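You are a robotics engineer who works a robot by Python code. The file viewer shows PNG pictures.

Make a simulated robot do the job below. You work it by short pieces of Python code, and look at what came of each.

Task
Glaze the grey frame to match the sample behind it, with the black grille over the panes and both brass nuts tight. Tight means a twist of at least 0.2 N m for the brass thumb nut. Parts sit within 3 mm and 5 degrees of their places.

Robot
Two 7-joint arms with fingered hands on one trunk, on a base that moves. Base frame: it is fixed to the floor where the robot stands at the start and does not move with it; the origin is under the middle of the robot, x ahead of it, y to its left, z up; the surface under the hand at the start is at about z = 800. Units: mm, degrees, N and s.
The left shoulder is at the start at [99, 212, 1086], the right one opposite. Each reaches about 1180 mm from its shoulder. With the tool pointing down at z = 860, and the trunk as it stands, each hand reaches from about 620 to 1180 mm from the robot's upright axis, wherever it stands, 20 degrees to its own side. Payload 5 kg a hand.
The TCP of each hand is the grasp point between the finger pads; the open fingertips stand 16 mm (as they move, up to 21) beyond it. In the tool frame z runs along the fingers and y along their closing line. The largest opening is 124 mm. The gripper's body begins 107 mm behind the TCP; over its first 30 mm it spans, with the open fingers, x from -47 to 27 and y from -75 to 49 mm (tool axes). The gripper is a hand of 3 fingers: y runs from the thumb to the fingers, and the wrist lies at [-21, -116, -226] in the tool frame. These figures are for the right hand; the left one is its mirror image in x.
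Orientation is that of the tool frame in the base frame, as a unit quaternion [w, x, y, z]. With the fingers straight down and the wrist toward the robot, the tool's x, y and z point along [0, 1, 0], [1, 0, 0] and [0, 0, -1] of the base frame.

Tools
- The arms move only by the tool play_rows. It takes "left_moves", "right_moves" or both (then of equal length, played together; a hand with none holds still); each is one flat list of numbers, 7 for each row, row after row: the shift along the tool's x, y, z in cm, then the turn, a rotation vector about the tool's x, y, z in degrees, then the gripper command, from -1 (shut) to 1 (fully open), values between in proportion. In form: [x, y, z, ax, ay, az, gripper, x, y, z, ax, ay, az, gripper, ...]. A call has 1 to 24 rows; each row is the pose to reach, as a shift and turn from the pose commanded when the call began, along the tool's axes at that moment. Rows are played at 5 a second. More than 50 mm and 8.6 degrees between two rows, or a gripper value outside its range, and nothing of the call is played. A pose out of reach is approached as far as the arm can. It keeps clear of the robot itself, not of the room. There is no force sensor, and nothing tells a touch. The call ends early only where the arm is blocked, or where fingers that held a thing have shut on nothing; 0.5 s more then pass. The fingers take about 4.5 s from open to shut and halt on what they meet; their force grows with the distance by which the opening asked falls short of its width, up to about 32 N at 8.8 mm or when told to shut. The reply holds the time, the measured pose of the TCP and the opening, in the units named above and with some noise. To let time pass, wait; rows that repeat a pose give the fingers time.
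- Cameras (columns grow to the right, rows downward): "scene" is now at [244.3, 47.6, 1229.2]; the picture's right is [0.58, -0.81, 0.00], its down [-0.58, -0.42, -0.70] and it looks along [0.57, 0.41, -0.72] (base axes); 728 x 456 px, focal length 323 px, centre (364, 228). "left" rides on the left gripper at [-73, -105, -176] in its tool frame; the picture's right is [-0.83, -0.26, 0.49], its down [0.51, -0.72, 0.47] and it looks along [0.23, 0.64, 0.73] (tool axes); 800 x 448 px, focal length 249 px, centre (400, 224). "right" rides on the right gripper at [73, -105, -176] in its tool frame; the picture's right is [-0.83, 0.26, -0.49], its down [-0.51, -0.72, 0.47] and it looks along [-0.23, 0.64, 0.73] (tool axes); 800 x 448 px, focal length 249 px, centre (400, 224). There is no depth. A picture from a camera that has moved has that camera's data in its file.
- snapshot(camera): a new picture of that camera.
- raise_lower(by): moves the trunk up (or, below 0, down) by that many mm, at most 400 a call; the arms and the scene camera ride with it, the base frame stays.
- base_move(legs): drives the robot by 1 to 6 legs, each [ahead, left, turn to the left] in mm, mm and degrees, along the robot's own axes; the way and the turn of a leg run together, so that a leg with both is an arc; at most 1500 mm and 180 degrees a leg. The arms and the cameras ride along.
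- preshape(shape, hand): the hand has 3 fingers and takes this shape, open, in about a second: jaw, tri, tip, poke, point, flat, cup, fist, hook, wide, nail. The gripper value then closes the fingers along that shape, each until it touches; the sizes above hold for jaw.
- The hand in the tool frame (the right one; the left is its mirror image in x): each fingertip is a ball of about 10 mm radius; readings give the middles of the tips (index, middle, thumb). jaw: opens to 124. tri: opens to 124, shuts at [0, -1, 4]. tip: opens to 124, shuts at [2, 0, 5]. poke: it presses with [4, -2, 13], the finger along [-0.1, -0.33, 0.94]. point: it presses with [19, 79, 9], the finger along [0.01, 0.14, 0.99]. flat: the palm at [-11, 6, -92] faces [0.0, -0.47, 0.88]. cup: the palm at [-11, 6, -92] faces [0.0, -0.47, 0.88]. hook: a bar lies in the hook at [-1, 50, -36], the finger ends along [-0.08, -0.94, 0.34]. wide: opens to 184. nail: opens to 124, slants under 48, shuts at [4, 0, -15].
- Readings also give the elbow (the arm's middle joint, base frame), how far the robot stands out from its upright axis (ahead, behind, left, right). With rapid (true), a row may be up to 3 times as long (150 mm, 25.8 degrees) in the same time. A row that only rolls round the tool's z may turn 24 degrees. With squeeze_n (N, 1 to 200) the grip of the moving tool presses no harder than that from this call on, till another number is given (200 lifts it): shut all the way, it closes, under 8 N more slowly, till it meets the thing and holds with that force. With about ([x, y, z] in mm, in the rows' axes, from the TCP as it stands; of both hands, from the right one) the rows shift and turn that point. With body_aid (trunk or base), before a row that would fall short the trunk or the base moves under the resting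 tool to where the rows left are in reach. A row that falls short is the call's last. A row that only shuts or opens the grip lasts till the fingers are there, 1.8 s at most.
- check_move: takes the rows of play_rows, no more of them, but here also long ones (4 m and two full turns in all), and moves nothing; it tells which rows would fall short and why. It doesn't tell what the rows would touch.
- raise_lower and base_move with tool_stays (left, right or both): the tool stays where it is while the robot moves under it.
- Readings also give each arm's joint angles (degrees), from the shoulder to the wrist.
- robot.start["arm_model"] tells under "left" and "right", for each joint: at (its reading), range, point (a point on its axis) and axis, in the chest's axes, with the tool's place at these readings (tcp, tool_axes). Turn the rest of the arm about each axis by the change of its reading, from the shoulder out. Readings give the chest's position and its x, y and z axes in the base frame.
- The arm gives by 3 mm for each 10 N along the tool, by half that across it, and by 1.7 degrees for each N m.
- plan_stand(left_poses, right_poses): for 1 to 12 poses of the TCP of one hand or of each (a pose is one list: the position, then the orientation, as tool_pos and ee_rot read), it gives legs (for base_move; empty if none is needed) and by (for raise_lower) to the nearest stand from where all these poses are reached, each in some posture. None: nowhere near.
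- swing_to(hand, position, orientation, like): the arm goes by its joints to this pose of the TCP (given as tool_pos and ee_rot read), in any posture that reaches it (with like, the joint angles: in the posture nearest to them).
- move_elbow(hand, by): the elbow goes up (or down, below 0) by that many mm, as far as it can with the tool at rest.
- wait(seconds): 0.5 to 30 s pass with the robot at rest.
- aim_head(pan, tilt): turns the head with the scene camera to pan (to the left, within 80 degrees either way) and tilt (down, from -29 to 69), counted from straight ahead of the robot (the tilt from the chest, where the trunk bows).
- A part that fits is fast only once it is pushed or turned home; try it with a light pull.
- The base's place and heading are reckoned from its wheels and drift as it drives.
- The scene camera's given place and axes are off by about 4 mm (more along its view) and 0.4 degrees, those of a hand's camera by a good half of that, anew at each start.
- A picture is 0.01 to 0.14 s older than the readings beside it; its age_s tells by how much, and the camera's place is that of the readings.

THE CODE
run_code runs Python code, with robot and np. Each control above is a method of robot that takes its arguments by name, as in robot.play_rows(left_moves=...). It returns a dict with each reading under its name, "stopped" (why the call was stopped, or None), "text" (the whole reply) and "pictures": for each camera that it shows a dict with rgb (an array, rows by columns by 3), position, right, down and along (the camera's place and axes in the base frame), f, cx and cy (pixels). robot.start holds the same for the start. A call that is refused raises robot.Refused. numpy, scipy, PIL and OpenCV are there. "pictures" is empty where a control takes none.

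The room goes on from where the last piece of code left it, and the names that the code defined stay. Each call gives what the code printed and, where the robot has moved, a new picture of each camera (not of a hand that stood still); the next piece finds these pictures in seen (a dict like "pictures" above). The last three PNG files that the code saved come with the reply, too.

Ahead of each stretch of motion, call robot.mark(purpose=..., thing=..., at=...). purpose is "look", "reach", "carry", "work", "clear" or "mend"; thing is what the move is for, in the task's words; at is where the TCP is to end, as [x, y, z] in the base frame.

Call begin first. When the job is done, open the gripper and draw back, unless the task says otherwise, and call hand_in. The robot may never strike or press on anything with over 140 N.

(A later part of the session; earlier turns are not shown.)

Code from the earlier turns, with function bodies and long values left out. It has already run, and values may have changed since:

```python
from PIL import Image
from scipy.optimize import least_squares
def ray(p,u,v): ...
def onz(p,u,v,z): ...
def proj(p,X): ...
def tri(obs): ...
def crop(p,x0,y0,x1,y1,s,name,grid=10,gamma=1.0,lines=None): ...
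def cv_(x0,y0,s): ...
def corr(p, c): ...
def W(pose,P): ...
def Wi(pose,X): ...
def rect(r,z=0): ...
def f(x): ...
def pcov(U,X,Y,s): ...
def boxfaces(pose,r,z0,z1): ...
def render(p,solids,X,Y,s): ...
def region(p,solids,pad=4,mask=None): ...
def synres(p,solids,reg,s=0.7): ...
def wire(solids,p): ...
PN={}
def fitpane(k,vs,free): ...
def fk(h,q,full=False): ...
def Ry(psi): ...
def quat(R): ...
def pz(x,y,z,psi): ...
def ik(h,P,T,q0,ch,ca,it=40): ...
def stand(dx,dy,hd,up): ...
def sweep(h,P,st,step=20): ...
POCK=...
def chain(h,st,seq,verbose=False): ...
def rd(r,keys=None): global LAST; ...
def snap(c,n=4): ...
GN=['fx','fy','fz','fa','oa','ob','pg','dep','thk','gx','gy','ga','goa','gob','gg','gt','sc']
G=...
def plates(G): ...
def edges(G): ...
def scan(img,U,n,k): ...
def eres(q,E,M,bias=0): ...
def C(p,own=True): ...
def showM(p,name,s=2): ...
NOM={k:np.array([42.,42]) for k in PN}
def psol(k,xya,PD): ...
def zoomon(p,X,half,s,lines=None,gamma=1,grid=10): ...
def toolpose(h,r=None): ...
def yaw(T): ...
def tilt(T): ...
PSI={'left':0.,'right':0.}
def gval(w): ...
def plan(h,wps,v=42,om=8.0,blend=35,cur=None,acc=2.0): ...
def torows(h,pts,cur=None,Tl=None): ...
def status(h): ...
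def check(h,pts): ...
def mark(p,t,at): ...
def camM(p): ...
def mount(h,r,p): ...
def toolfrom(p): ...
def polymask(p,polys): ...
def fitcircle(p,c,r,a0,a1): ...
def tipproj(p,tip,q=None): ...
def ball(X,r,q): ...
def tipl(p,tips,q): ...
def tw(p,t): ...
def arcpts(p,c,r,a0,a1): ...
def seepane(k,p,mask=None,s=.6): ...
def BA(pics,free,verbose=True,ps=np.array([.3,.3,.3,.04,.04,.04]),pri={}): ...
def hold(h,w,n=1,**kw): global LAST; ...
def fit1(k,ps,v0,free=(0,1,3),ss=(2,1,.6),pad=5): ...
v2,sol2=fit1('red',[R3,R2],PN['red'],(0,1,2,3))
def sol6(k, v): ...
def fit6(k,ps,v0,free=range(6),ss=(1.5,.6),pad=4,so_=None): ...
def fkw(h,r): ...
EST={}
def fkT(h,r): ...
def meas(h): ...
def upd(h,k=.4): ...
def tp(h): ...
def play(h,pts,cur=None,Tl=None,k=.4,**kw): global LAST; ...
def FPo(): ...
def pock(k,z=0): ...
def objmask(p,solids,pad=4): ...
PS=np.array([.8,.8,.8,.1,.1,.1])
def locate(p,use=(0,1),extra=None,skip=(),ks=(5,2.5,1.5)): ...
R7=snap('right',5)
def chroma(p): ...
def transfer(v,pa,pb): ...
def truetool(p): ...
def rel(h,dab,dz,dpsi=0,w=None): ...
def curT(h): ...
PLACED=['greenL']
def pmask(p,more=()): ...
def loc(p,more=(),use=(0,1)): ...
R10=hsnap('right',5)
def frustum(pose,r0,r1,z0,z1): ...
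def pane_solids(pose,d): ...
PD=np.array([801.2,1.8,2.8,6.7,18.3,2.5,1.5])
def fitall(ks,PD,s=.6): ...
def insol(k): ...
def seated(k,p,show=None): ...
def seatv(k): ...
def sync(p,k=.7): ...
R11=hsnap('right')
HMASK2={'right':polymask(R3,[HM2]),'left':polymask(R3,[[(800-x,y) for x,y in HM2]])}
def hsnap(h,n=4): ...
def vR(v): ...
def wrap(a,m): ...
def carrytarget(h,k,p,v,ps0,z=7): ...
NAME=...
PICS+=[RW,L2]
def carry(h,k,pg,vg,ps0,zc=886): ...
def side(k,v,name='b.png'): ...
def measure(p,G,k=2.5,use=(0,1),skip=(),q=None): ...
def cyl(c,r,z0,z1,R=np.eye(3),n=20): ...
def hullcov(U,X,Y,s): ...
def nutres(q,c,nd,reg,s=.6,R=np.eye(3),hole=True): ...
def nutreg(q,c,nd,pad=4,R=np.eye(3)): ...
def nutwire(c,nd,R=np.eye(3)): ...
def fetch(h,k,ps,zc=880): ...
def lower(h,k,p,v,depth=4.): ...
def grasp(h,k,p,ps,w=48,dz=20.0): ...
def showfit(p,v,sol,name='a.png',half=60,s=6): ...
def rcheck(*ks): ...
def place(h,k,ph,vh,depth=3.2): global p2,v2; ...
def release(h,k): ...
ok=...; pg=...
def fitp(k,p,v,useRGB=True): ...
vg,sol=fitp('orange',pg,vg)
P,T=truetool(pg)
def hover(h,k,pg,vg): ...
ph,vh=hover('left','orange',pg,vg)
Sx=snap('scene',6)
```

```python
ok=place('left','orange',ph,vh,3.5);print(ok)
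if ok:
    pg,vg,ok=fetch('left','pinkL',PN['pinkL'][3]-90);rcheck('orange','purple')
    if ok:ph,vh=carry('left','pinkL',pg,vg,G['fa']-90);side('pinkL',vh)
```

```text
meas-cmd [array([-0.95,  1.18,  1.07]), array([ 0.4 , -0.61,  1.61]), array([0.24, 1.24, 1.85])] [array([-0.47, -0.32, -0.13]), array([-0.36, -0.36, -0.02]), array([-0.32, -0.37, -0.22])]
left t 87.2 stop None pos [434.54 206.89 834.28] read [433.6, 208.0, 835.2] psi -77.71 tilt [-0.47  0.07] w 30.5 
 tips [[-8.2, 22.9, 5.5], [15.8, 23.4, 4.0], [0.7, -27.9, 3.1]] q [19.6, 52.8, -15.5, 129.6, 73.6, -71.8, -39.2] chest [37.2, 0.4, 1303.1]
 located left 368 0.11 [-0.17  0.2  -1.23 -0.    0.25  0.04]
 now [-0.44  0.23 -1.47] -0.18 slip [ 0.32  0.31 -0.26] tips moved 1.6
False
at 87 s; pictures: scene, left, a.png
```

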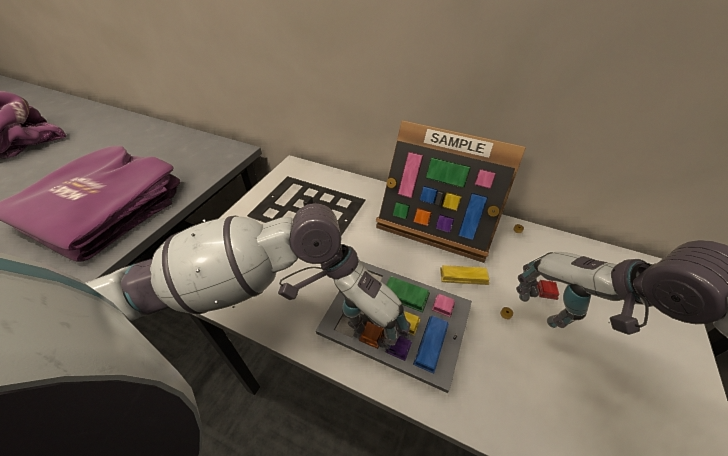

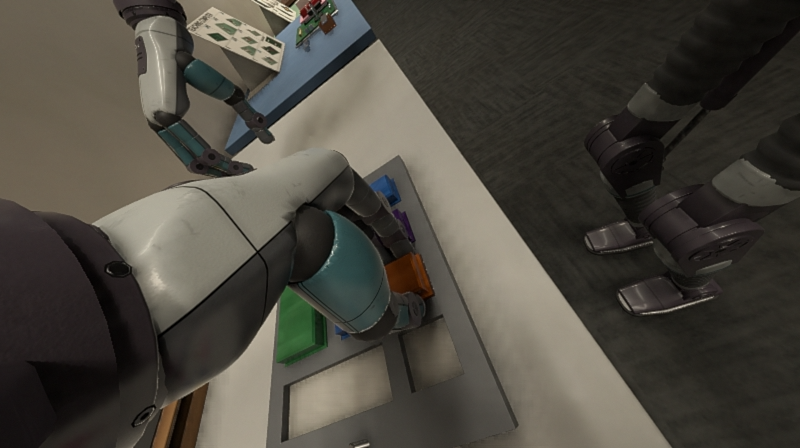

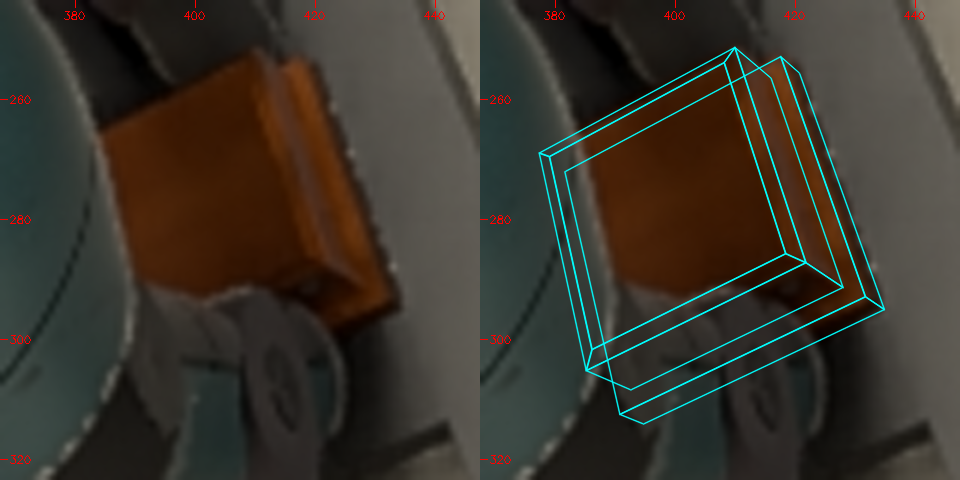

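```python
ok=release('left','orange');print(ok)
if ok:
    pg,vg,ok=fetch('left','pinkL',PN['pinkL'][3]-90);rcheck('orange','purple')
    if ok:ph,vh=carry('left','pinkL',pg,vg,G['fa']-90);side('pinkL',vh)
```

```text
left t 88.5 stop None pos [434.54 206.89 834.28] read [434.2, 207.6, 834.8] psi -77.71 tilt [-0.47  0.07] w 36.0 
 tips [[-8.2, 26.3, 4.2], [14.7, 25.5, 4.2], [0.9, -31.0, 4.2]] q [19.4, 52.8, -15.4, 129.6, 73.6, -71.8, -39.2] chest [37.3, 0.7, 1303.0]
 located left 363 0.11 [-0.45 -0.79 -0.54 -0.06  0.11 -0.01]
 seated? orange [-1.1  -0.16] -0.69
True
 meas-cmd [array([-0.93, -0.13, -0.5 ]), array([ 0.44, -0.05, -0.1 ]), array([0.13, 0.52, 0.29])] [array([ 0.  , -0.  , -0.05]), array([-0.07, -0.14,  0.08]), array([-0.  , -0.09, -0.1 ])]
left t 92.4 stop None pos [438.88 675.58 851.96] read [438.0, 675.4, 851.5] psi -116.09 tilt [ 0.03 -0.01] w 47.0 
 tips [[-8.2, 34.0, 5.2], [14.5, 33.0, 4.2], [1.1, -34.2, 2.9]] q [18.7, 73.8, -3.7, 80.0, 105.4, -102.1, -124.1] chest [37.6, 0.2, 1303.0]
 located left 403 0.08 [ 0.73 -0.82 -0.5   0.03 -0.01 -0.03]
  fits [(388206, [0.0, 0.0, 0.0]), (388206, [0.0, 0.0, 0.0]), (388206, [0.0, 0.0, 0.0]), (388206, [0.0, 0.0, 0.0]), (388206, [0.0, 0.0, 0.0])]
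 seen [441.54 673.85 800.85 -26.42] known [441.93 674.84 800.85 -26.08]
 meas-cmd [array([ 0.86, -1.05, -1.35]), array([ 0.57, -0.6 , -0.5 ]), array([ 0.86,  0.23, -0.32])] [array([-0.  ,  0.  ,  0.12]), array([ 0.12, -0.05,  0.22]), array([ 0.04, -0.09,  0.15])]
left t 93.6 stop None pos [438.84 674.36 820.56] read [439.4, 673.5, 819.5] psi -116.19 tilt [0.02 0.02] w 47.0 
 tips [[-8.2, 34.0, 5.2], [14.5, 33.0, 4.2], [1.1, -34.2, 2.9]] q [20.5, 71.2, -5.9, 78.1, 102.7, -101.4, -125.4] chest [37.6, 0.4, 1303.0]
left t 94.8 stop None pos [438.84 674.36 820.56] read [439.4, 673.5, 819.4] psi -116.19 tilt [0.02 0.02] w 31.8 
 tips [[-9.2, 23.1, 5.0], [15.3, 25.4, 4.0], [0.6, -27.4, 3.2]] q [20.5, 71.2, -5.9, 78.1, 102.7, -101.4, -125.3] chest [37.7, 0.4, 1303.0]
 located left 324 0.07 [ 0.75 -0.7  -0.33 -0.06 -0.08  0.04]
  fits [(506992, [0.0, 0.0, 0.0]), (506992, [0.0, 0.0, 0.0]), (506992, [-0.0, -0.0, -0.0]), (506992, [-0.0, -0.0, -0.0]), (506992, [0.0, 0.0, 0.0])]
 held [441.63 674.12 800.85 -27.42] in tool [ 2.88 -1.11 19.75] -1.43
 located right 528 0.14 [ 0.19 -0.46  0.05 -0.03 -0.05  0.05]
 seated? orange [-0.48  1.  ] -0.07
 seated? purple [ 0.1 -0.3] 0.04
 meas-cmd [array([-2.45,  0.46, -0.12]), array([-1.98, -0.13, -2.57]), array([-0.14,  0.14, -0.16])] [array([ 0.09,  0.24, -0.31]), array([ 0.16,  0.12, -0.36]), array([ 0.12,  0.07, -0.31])]
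left t 98.5 stop None pos [515.64 281.7  844.04] read [513.8, 282.1, 844.3] psi -77.65 tilt [-0.06  0.05] w 30.9 
 tips [[-9.2, 23.1, 5.0], [15.1, 25.0, 5.0], [-0.2, -28.2, 4.1]] q [28.9, 57.6, -17.9, 117.1, 84.2, -71.2, -48.4] chest [38.7, -0.5, 1303.6]
 located left 221 0.09 [-1.07 -0.36 -0.79  0.01  0.01 -0.09]
  carried [-1.6   0.25  5.66] -0.31 [-0.01  0.22]
  chroma [-1.87 -0.23  5.66] -0.35 [-0.01  0.22]
  est [-1.74  0.31  5.66] -0.4 [-0.01  0.22]
 located right 424 0.14 [ 0.23 -0.46  0.14 -0.02 -0.05  0.04]
at 98 s; pictures: scene, left, c.png, a.png, b.png
```

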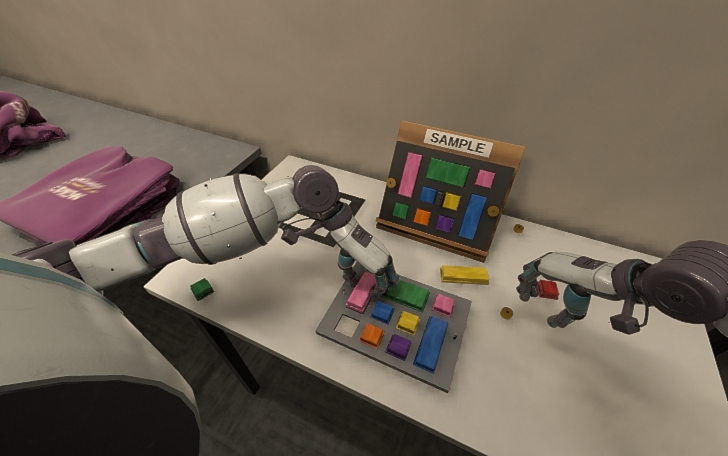

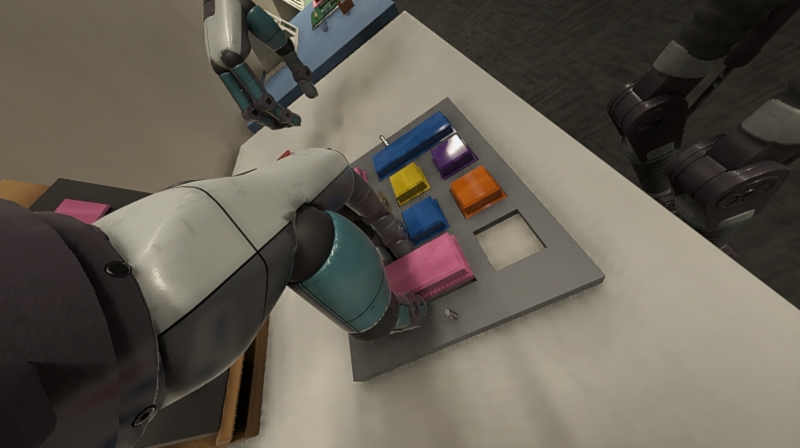

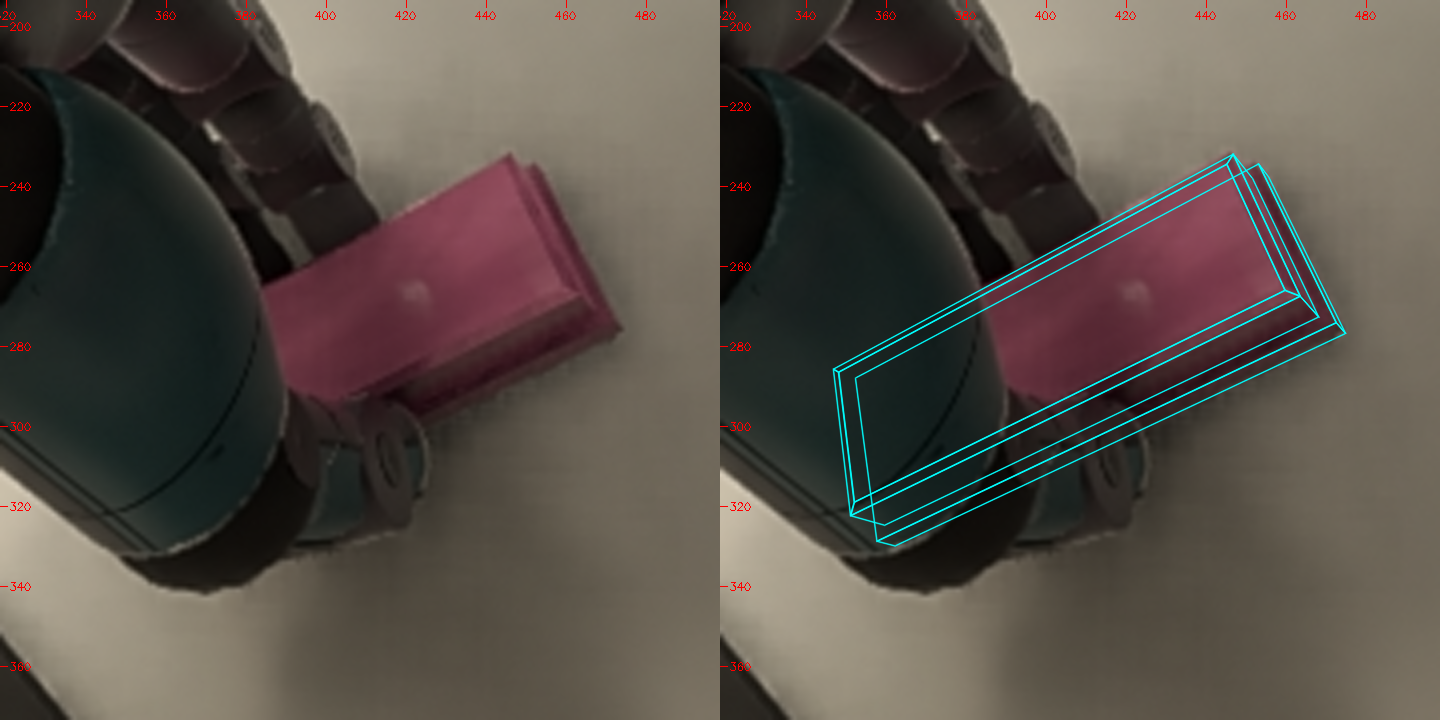

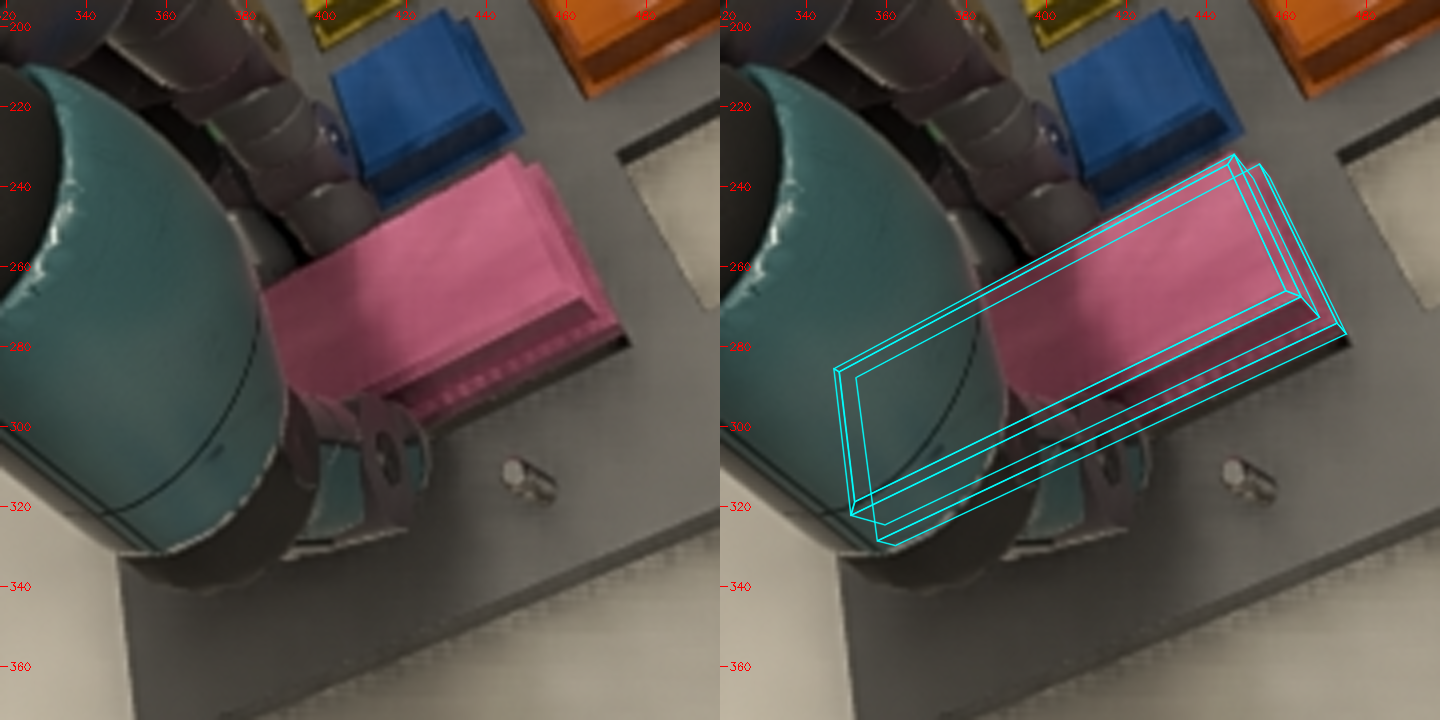

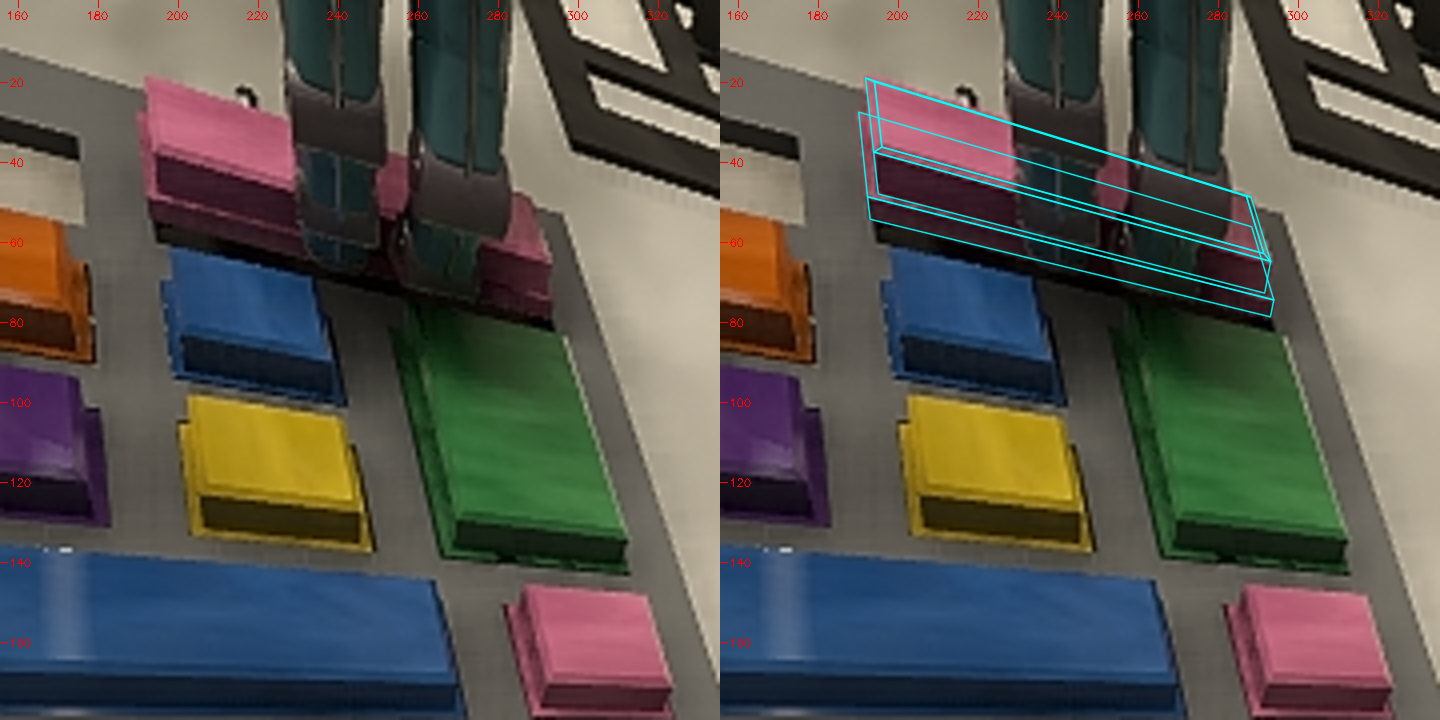

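```python
ok=place('left','pinkL',ph,vh,3.5);print(ok)
if ok:
    pg,vg,ok=fetch('left','green',PN['green'][3]-90);rcheck('pinkL','greenL')
    if ok:ph,vh=carry('left','green',pg,vg,G['fa']-90);side('green',vh)
```

```text
meas-cmd [array([-0.83,  1.47,  0.19]), array([-0.  , -0.61,  2.23]), array([ 1.11, -0.31,  3.04])] [array([-0.44, -0.18, -0.  ]), array([-0.27, -0.38, -0.  ]), array([-0.32, -0.33, -0.11])]
left t 99.8 stop None pos [516.74 281.65 834.39] read [515.9, 283.1, 834.4] psi -77.37 tilt [-0.12  0.07] w 30.8 
 tips [[-9.2, 23.1, 5.0], [15.6, 24.4, 3.9], [-1.1, -27.1, 4.0]] q [28.5, 57.1, -18.0, 116.5, 83.8, -70.5, -48.9] chest [38.2, -0.1, 1303.7]
 located left 227 0.11 [ 0.07  0.64 -0.11 -0.01  0.1  -0.09]
 now [ 0.12 -0.02 -1.46] 0.07 slip [-0.31  0.35  0.41] tips moved 1.1
False
at 100 s; pictures: scene, left, a.png
```

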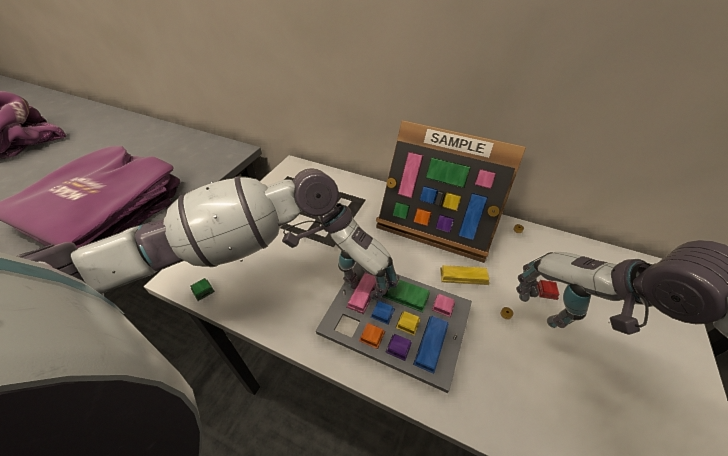

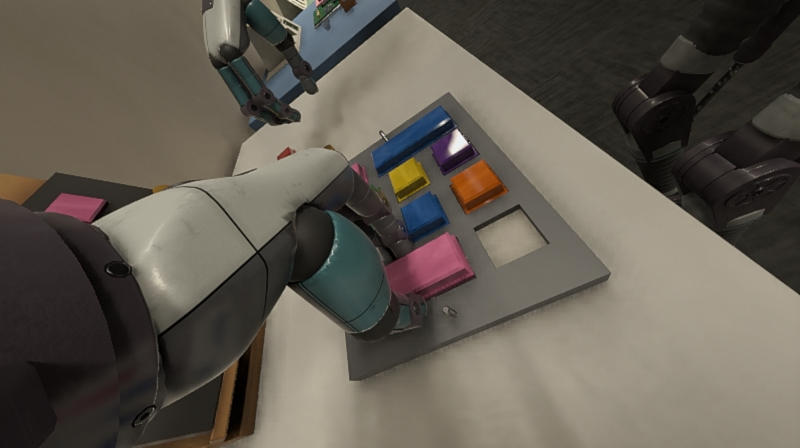

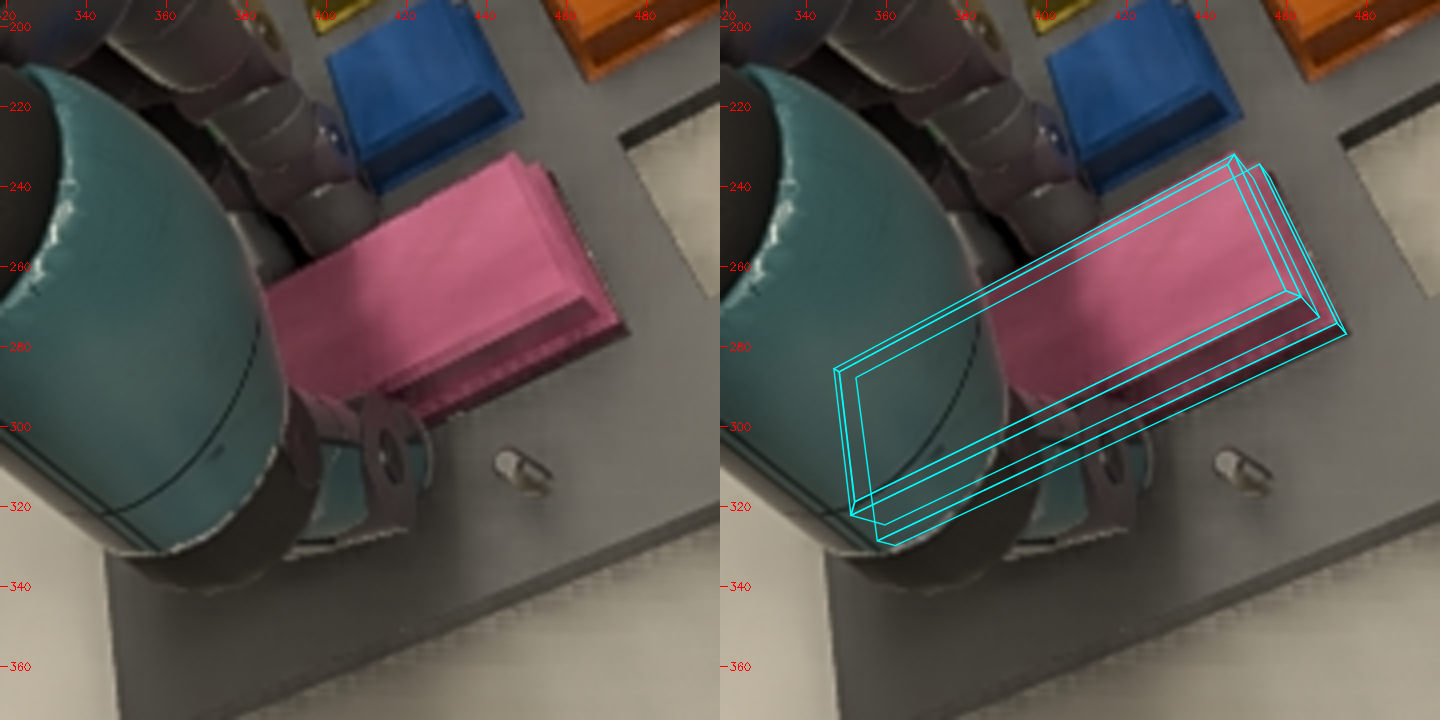

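```python
ok=release('left','pinkL');print(ok)
if ok:
    pg,vg,ok=fetch('left','green',PN['green'][3]-90);rcheck('pinkL','greenL')
    if ok:ph,vh=carry('left','green',pg,vg,G['fa']-90);side('green',vh)
```

```text
left t 100.9 stop None pos [516.74 281.65 834.39] read [516.3, 283.0, 834.0] psi -77.37 tilt [-0.12  0.07] w 34.5 
 tips [[-9.2, 25.6, 4.4], [14.6, 24.0, 3.1], [-0.2, -32.2, 4.3]] q [28.5, 57.1, -18.1, 116.4, 83.7, -70.4, -48.8] chest [36.7, 0.6, 1302.4]
 located left 227 0.11 [ 0.12  0.52 -0.09  0.01  0.1  -0.09]
 seated? pinkL [-0.64  0.65] -0.05
True
 meas-cmd [array([0.36, 2.27, 1.3 ]), array([0.73, 0.34, 0.83]), array([ 1.48, -0.32,  1.06])] [array([ 0.23, -0.03, -0.07]), array([ 0.33, -0.14, -0.  ]), array([ 0.31, -0.01, -0.09])]
left t 104.4 stop None pos [300.78 601.13 852.43] read [300.8, 603.1, 853.3] psi -103.96 tilt [0.02 0.11] w 45.4 
 tips [[-8.0, 33.6, 4.9], [15.8, 32.8, 5.2], [0.1, -33.9, 3.7]] q [-26.2, 60.6, 40.5, 105.4, 103.2, -96.7, -107.9] chest [38.0, -0.3, 1303.7]
 located left 152 0.07 [ 0.13 -0.46  0.39  0.02  0.01  0.02]
  fits [(192809, [0.0, 0.0, 0.0]), (192809, [0.0, 0.0, 0.0]), (192809, [0.0, 0.0, 0.0]), (192809, [0.0, 0.0, 0.0]), (192809, [0.0, 0.0, 0.0])]
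 seen [304.18 600.66 800.85 -14.39] known [303.52 600.78 800.85 -13.93]
 meas-cmd [array([0.6 , 0.69, 0.35]), array([1.32, 0.67, 0.62]), array([ 1.18, -0.47,  0.74])] [array([-0.17,  0.48,  0.14]), array([-0.04,  0.39,  0.3 ]), array([-0.11,  0.44,  0.12])]
left t 105.6 stop None pos [301.51 600.83 821.08] read [301.7, 601.4, 821.2] psi -104.09 tilt [-0.18 -0.04] w 45.4 
 tips [[-8.0, 33.6, 4.9], [15.8, 32.8, 5.2], [0.1, -33.9, 3.7]] q [-24.5, 60.9, 35.7, 103.0, 102.3, -94.4, -109.9] chest [38.3, -0.3, 1303.7]
left t 106.9 stop None pos [301.51 600.83 821.08] read [301.5, 601.2, 821.0] psi -104.09 tilt [-0.18 -0.04] w 29.8 
 tips [[-7.1, 25.1, 4.7], [15.9, 26.1, 4.9], [0.1, -28.2, 3.3]] q [-24.5, 60.9, 35.7, 103.0, 102.2, -94.4, -109.9] chest [38.2, -0.4, 1303.7]
 located left 108 0.09 [ 0.06 -0.6   0.76  0.06  0.06  0.07]
  fits [(180056, [0.0, 0.0, 0.0]), (180056, [0.0, -0.0, -0.0]), (180056, [0.0, -0.0, -0.0]), (180056, [0.0, -0.0, -0.0]), (212719, [-2.2, 0.8, -1.0])]
 held [304.6  599.5  800.85 -14.59] in tool [ 3.18  0.07 20.17] -0.62
 located right 436 0.14 [ 0.29 -0.53  0.02 -0.03 -0.06  0.04]
 seated? pinkL [-0.65  1.9 ] -0.09
 seated? greenL [-0.04 -0.06] 0.07
 meas-cmd [array([-2.21, -1.1 , -1.04]), array([-2.74, -2.23, -0.51]), array([-4.  , -0.36, -0.75])] [array([-0.14,  0.22, -0.43]), array([-0.11,  0.15, -0.35]), array([-0.1 ,  0.24, -0.36])]
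left t 110.6 stop None pos [422.02 264.21 844.54] read [421.0, 263.6, 843.8] psi -78.47 tilt [-0.08 -0.05] w 29.7 
 tips [[-7.1, 25.1, 4.7], [15.9, 26.1, 4.9], [0.1, -28.2, 3.3]] q [14.2, 66.3, -13.2, 129.3, 83.8, -61.4, -44.6] chest [36.7, 0.0, 1301.8]
 located left 161 0.11 [ 0.2   0.48 -1.16 -0.08  0.05  0.03]
  carried [-3.36 -0.26  6.84] -0.35 [ 0.12 -0.19]
  chroma [-2.94 -0.12  6.84] -0.48 [ 0.12 -0.19]
  est [-3.16 -0.12  6.84] -0.71 [ 0.12 -0.19]
 located right 380 0.14 [0.48 0.24 0.19 0.   0.07 0.03]
at 111 s; pictures: scene, left, c.png, a.png, b.png
```

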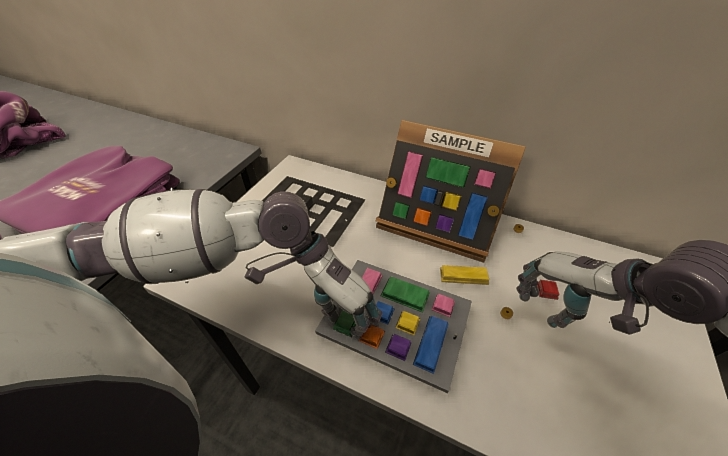

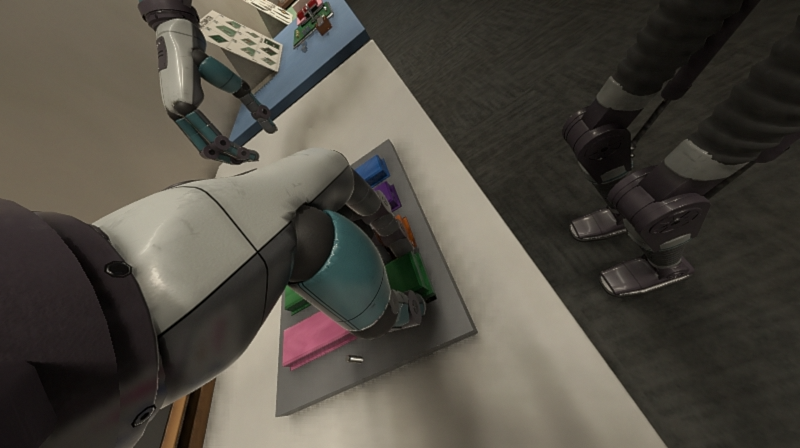

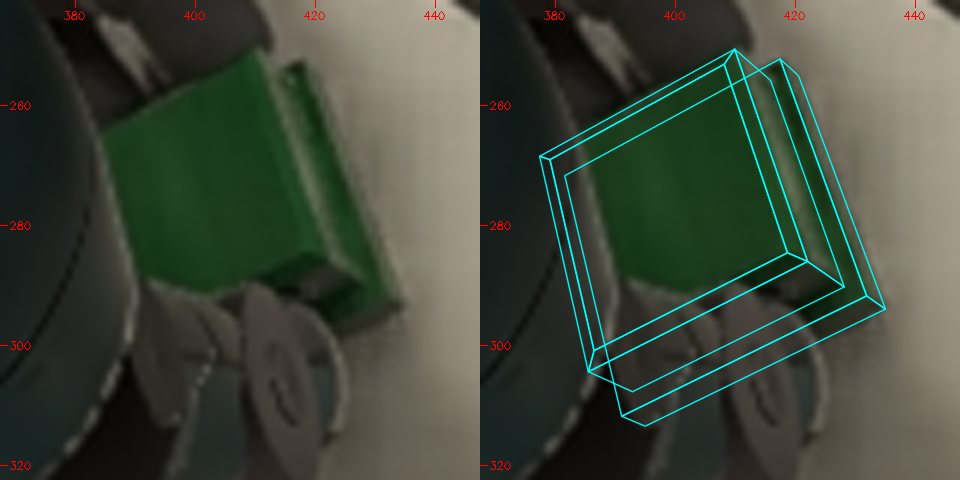

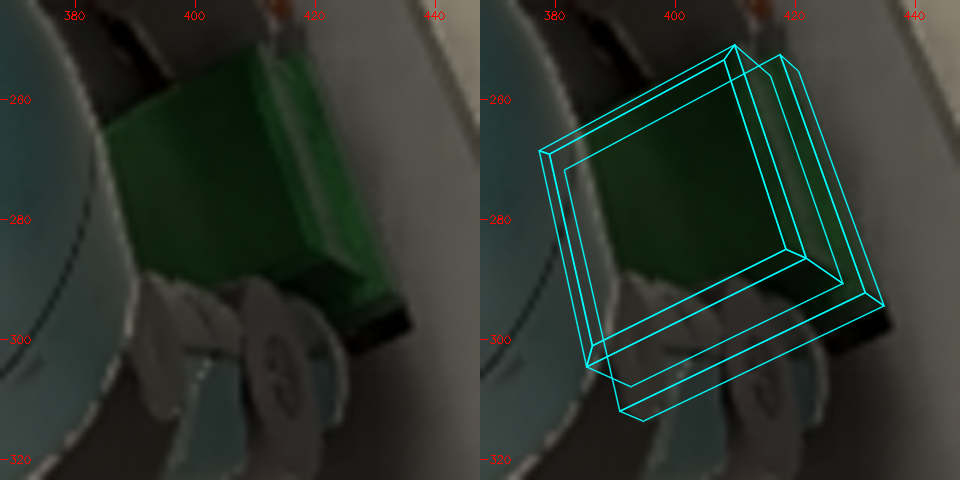

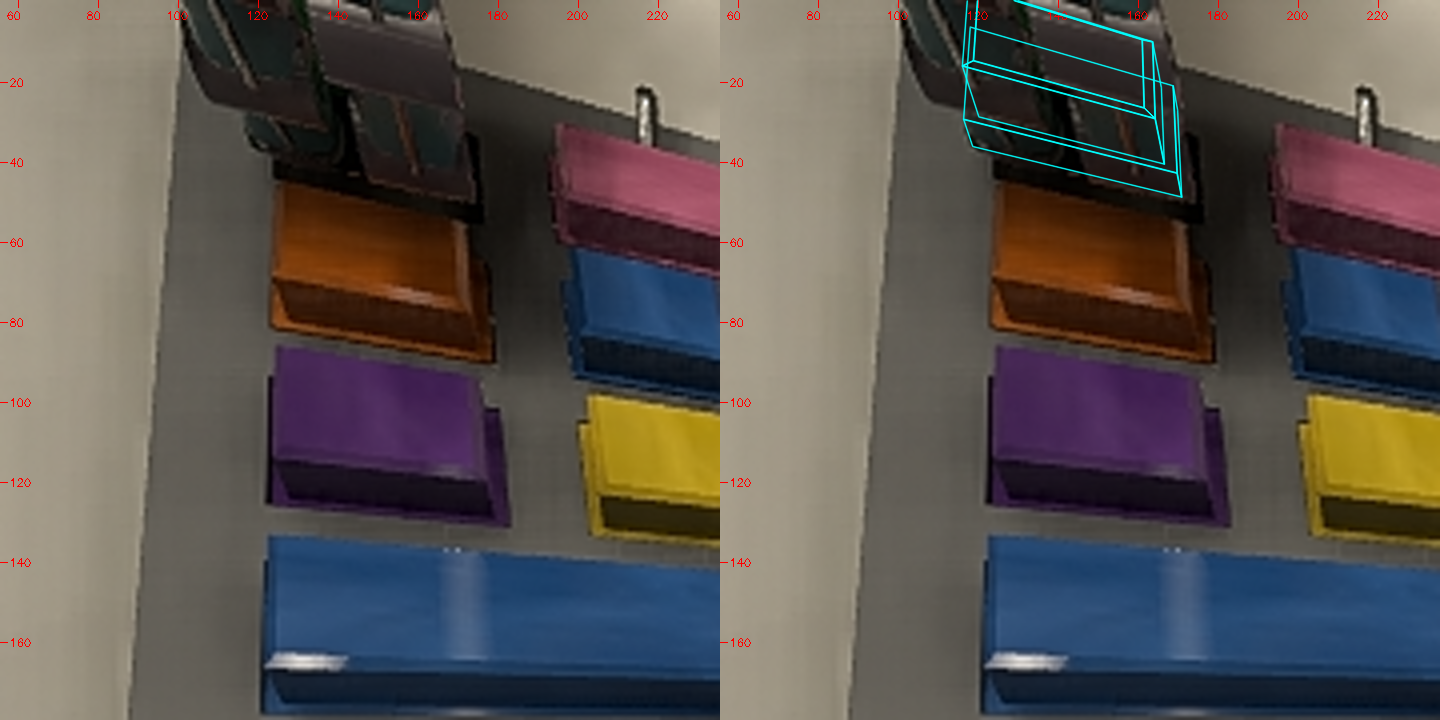

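```python
p2,v2,ok=lower('left','green',ph,vh,3.5)
e=Wi(FPo(),v2[:3])-np.r_[np.array(POCK['green'][:2])*G['sc'],0]
if abs(e[:2]).max()<.75 and e[2]<-1.1:print(release('left','green'))
```

```text
meas-cmd [array([-0.59,  0.94,  2.09]), array([-0.64,  0.62,  0.91]), array([-0.56,  0.97,  1.57])] [array([-0.2 , -0.16,  0.08]), array([-0.16, -0.1 ,  0.06]), array([-0.19, -0.16,  0.01])]
left t 111.7 stop None pos [423.63 264.75 834.46] read [423.1, 265.6, 836.4] psi -77.90 tilt [-0.12 -0.05] w 29.7 
 tips [[-7.1, 25.1, 4.7], [15.4, 25.3, 5.0], [0.1, -28.2, 3.3]] q [14.1, 65.6, -13.6, 128.4, 83.0, -60.8, -44.8] chest [36.2, 0.1, 1301.9]
 located left 161 0.11 [-0.68 -0.48 -0.39 -0.04 -0.02  0.03]
 now [ 0.53  0.54 -1.77] 0.12 slip [-0.26  0.09 -0.1 ] tips moved 0.8
left t 113.2 stop None pos [423.63 264.75 834.46] read [425.0, 267.1, 835.0] psi -77.90 tilt [-0.12 -0.05] w 36.9 
 tips [[-8.2, 28.5, 4.2], [15.4, 27.1, 3.4], [0.7, -30.9, 4.1]] q [13.9, 65.7, -13.4, 128.4, 83.1, -60.6, -44.9] chest [37.2, 0.4, 1301.3]
 located left 162 0.12 [ 0.46  0.59  0.94 -0.08  0.09  0.  ]
 seated? green [-0.48  0.26] 0.53
True
at 113 s; pictures: scene, left, a.png, b.png
```

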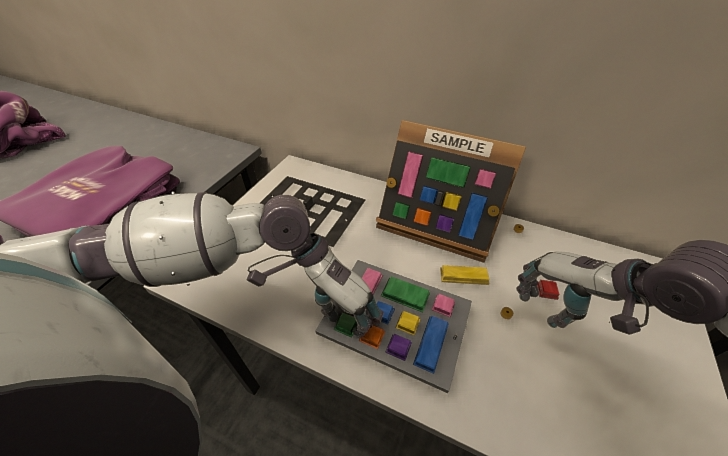

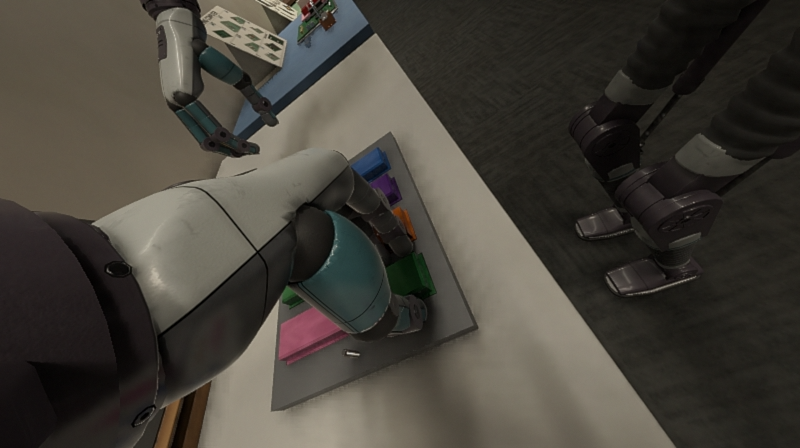

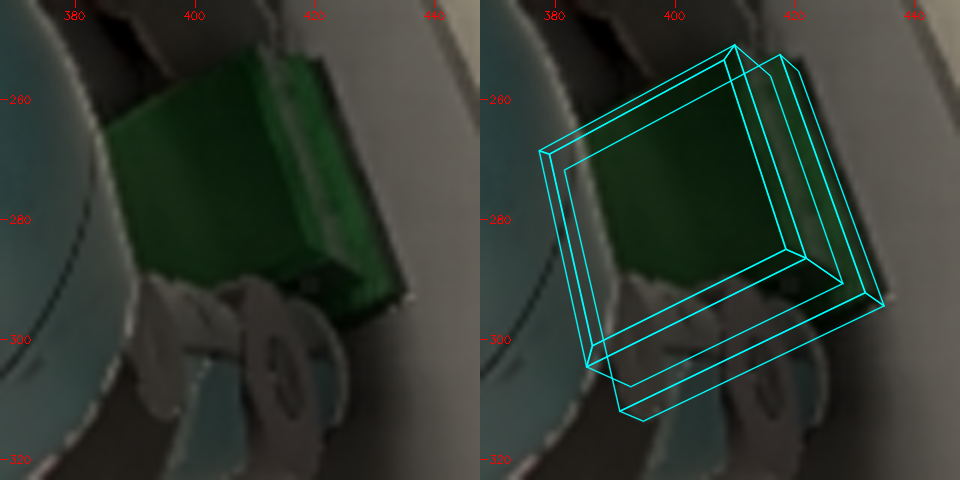

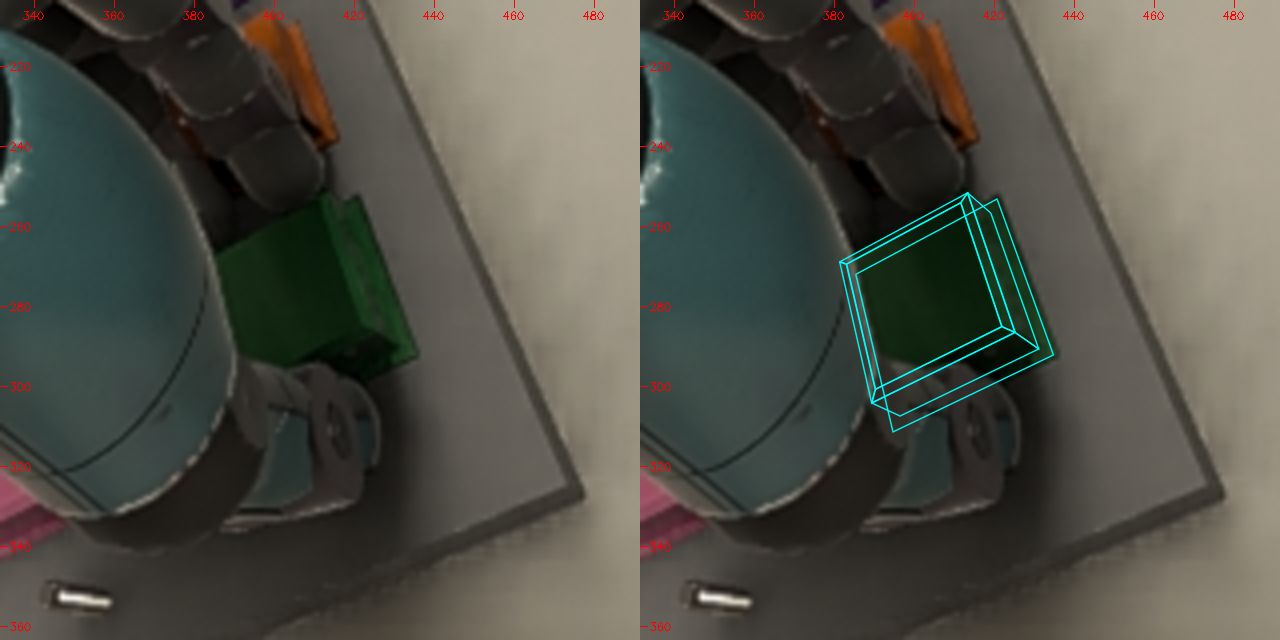

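```python
BA(PICS,GN,True,ps=PS)
def GPo():return [G['gx'],G['gy'],PD[0]+G['gt'],G['ga']]
tabc=W(GPo(),[-7,0,12]);c=[]
for i,p in enumerate(PICS):
    q=C(p);u=proj(q,tabc);d=(tabc-q['position'])@q['along'];H,Wd=p['rgb'].shape[:2]
    if d>0 and 5<u[0]<Wd-5 and 5<u[1]<H-5 and (p['cam']=='scene' or not HMASK2[p['cam']][int(u[1]),int(u[0])]):c.append((d/q['f'],i))
c.sort();print(c)
TAB=[-7,0,34,12,25]
tabsol=lambda t:[boxfaces(GPo(),t[:4],0,t[4])]
Image.fromarray(np.vstack([np.hstack([zoomon(PICS[i],tabc,h,s,wire(tabsol(TAB),C(PICS[i])) if w else None,.5,20) for (d,i),(h,s) in zip(c[:4],[(48,4),(32,6),(24,8),(24,8)])]) for w in(0,1)])).save('a.png')
Image.fromarray(np.hstack([crop(R7,460,50,540,130,6,None,20,.5),crop(R10,470,45,550,125,6,None,20,.5),crop(R11,495,25,575,105,6,None,20,.5)])).save('b.png')
tg=W(GPo(),[-7,0,22]);P=EST['left'][0]
pts=plan('left',[(P[0],P[1],885,PSI['left'],37,22),(tg[0],tg[1],885,G['ga']-90,30),(*tg,G['ga']-90,30,18)],blend=30)
print(len(pts));print(robot.check_move(left_moves=torows('left',pts[(len(pts)-1)%2::2]))['text'])
```

```text
fx=507.012(0.28) fy=192.201(0.23) fz=817.652(0.59) fa=11.044(0.04) oa=208.391(0.14) ob=284.442(0.18) pg=-0.060(0.02) dep=7.937(0.05) thk=16.808(0.09) gx=663.516(0.37) gy=596.677(0.29) ga=191.211(0.04) goa=208.193(0.18) gob=284.287(0.20) gg=-4.248(0.08) gt=5.049(0.08) sc=1.002(0.00) rball 8.97
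scene [ 2.25  3.46  1.9  -0.01  0.13 -0.08] [0.7  0.72 0.67 0.06 0.07 0.06] -0.16
left [-2.3   0.45  1.56 -0.24 -0.06 -0.26] [0.36 0.4  0.47 0.03 0.03 0.04] -0.13
right [-2.1  -0.51  1.66 -0.07 -0.06  0.14] [0.4  0.41 0.52 0.04 0.04 0.04] -0.0
left 658 0.09 [ 0.64 -0.95  0.63 -0.01  0.08  0.09]
left 390 0.09 [-0.56  0.1   0.03  0.1  -0.03 -0.01]
left 185 0.08 [-0.63  0.34 -0.58 -0.08 -0.05  0.02]
left 363 0.11 [-0.48 -0.64 -0.55 -0.05  0.09 -0.01]
left 403 0.07 [ 0.64 -0.68 -0.68  0.02 -0.02 -0.03]
left 227 0.1 [ 0.09  0.68 -0.07  0.02  0.08 -0.09]
left 152 0.07 [ 0.11 -0.4   0.26  0.01 -0.01  0.02]
left 162 0.11 [ 0.37  0.73  0.92 -0.08  0.07 -0.  ]
[(np.float64(1.0980753273460677), 24), (np.float64(1.286166646203103), 20), (np.float64(2.142668822542184), 4), (np.float64(2.1443897784128074), 1), (np.float64(2.1753886421097124), 10), (np.float64(2.2341394914470367), 13), (np.float64(2.346094988639832), 0), (np.float64(2.967269507683781), 3), (np.float64(2.9692495400913517), 7)]
29
every row is in reach
left fingertips at the last pose, as now bent (base frame): [[674.0, 626.0, 823.0], [650.0, 621.0, 825.0], [676.0, 567.0, 824.0]]
at 113 s; pictures: scene, a.png, b.png
```

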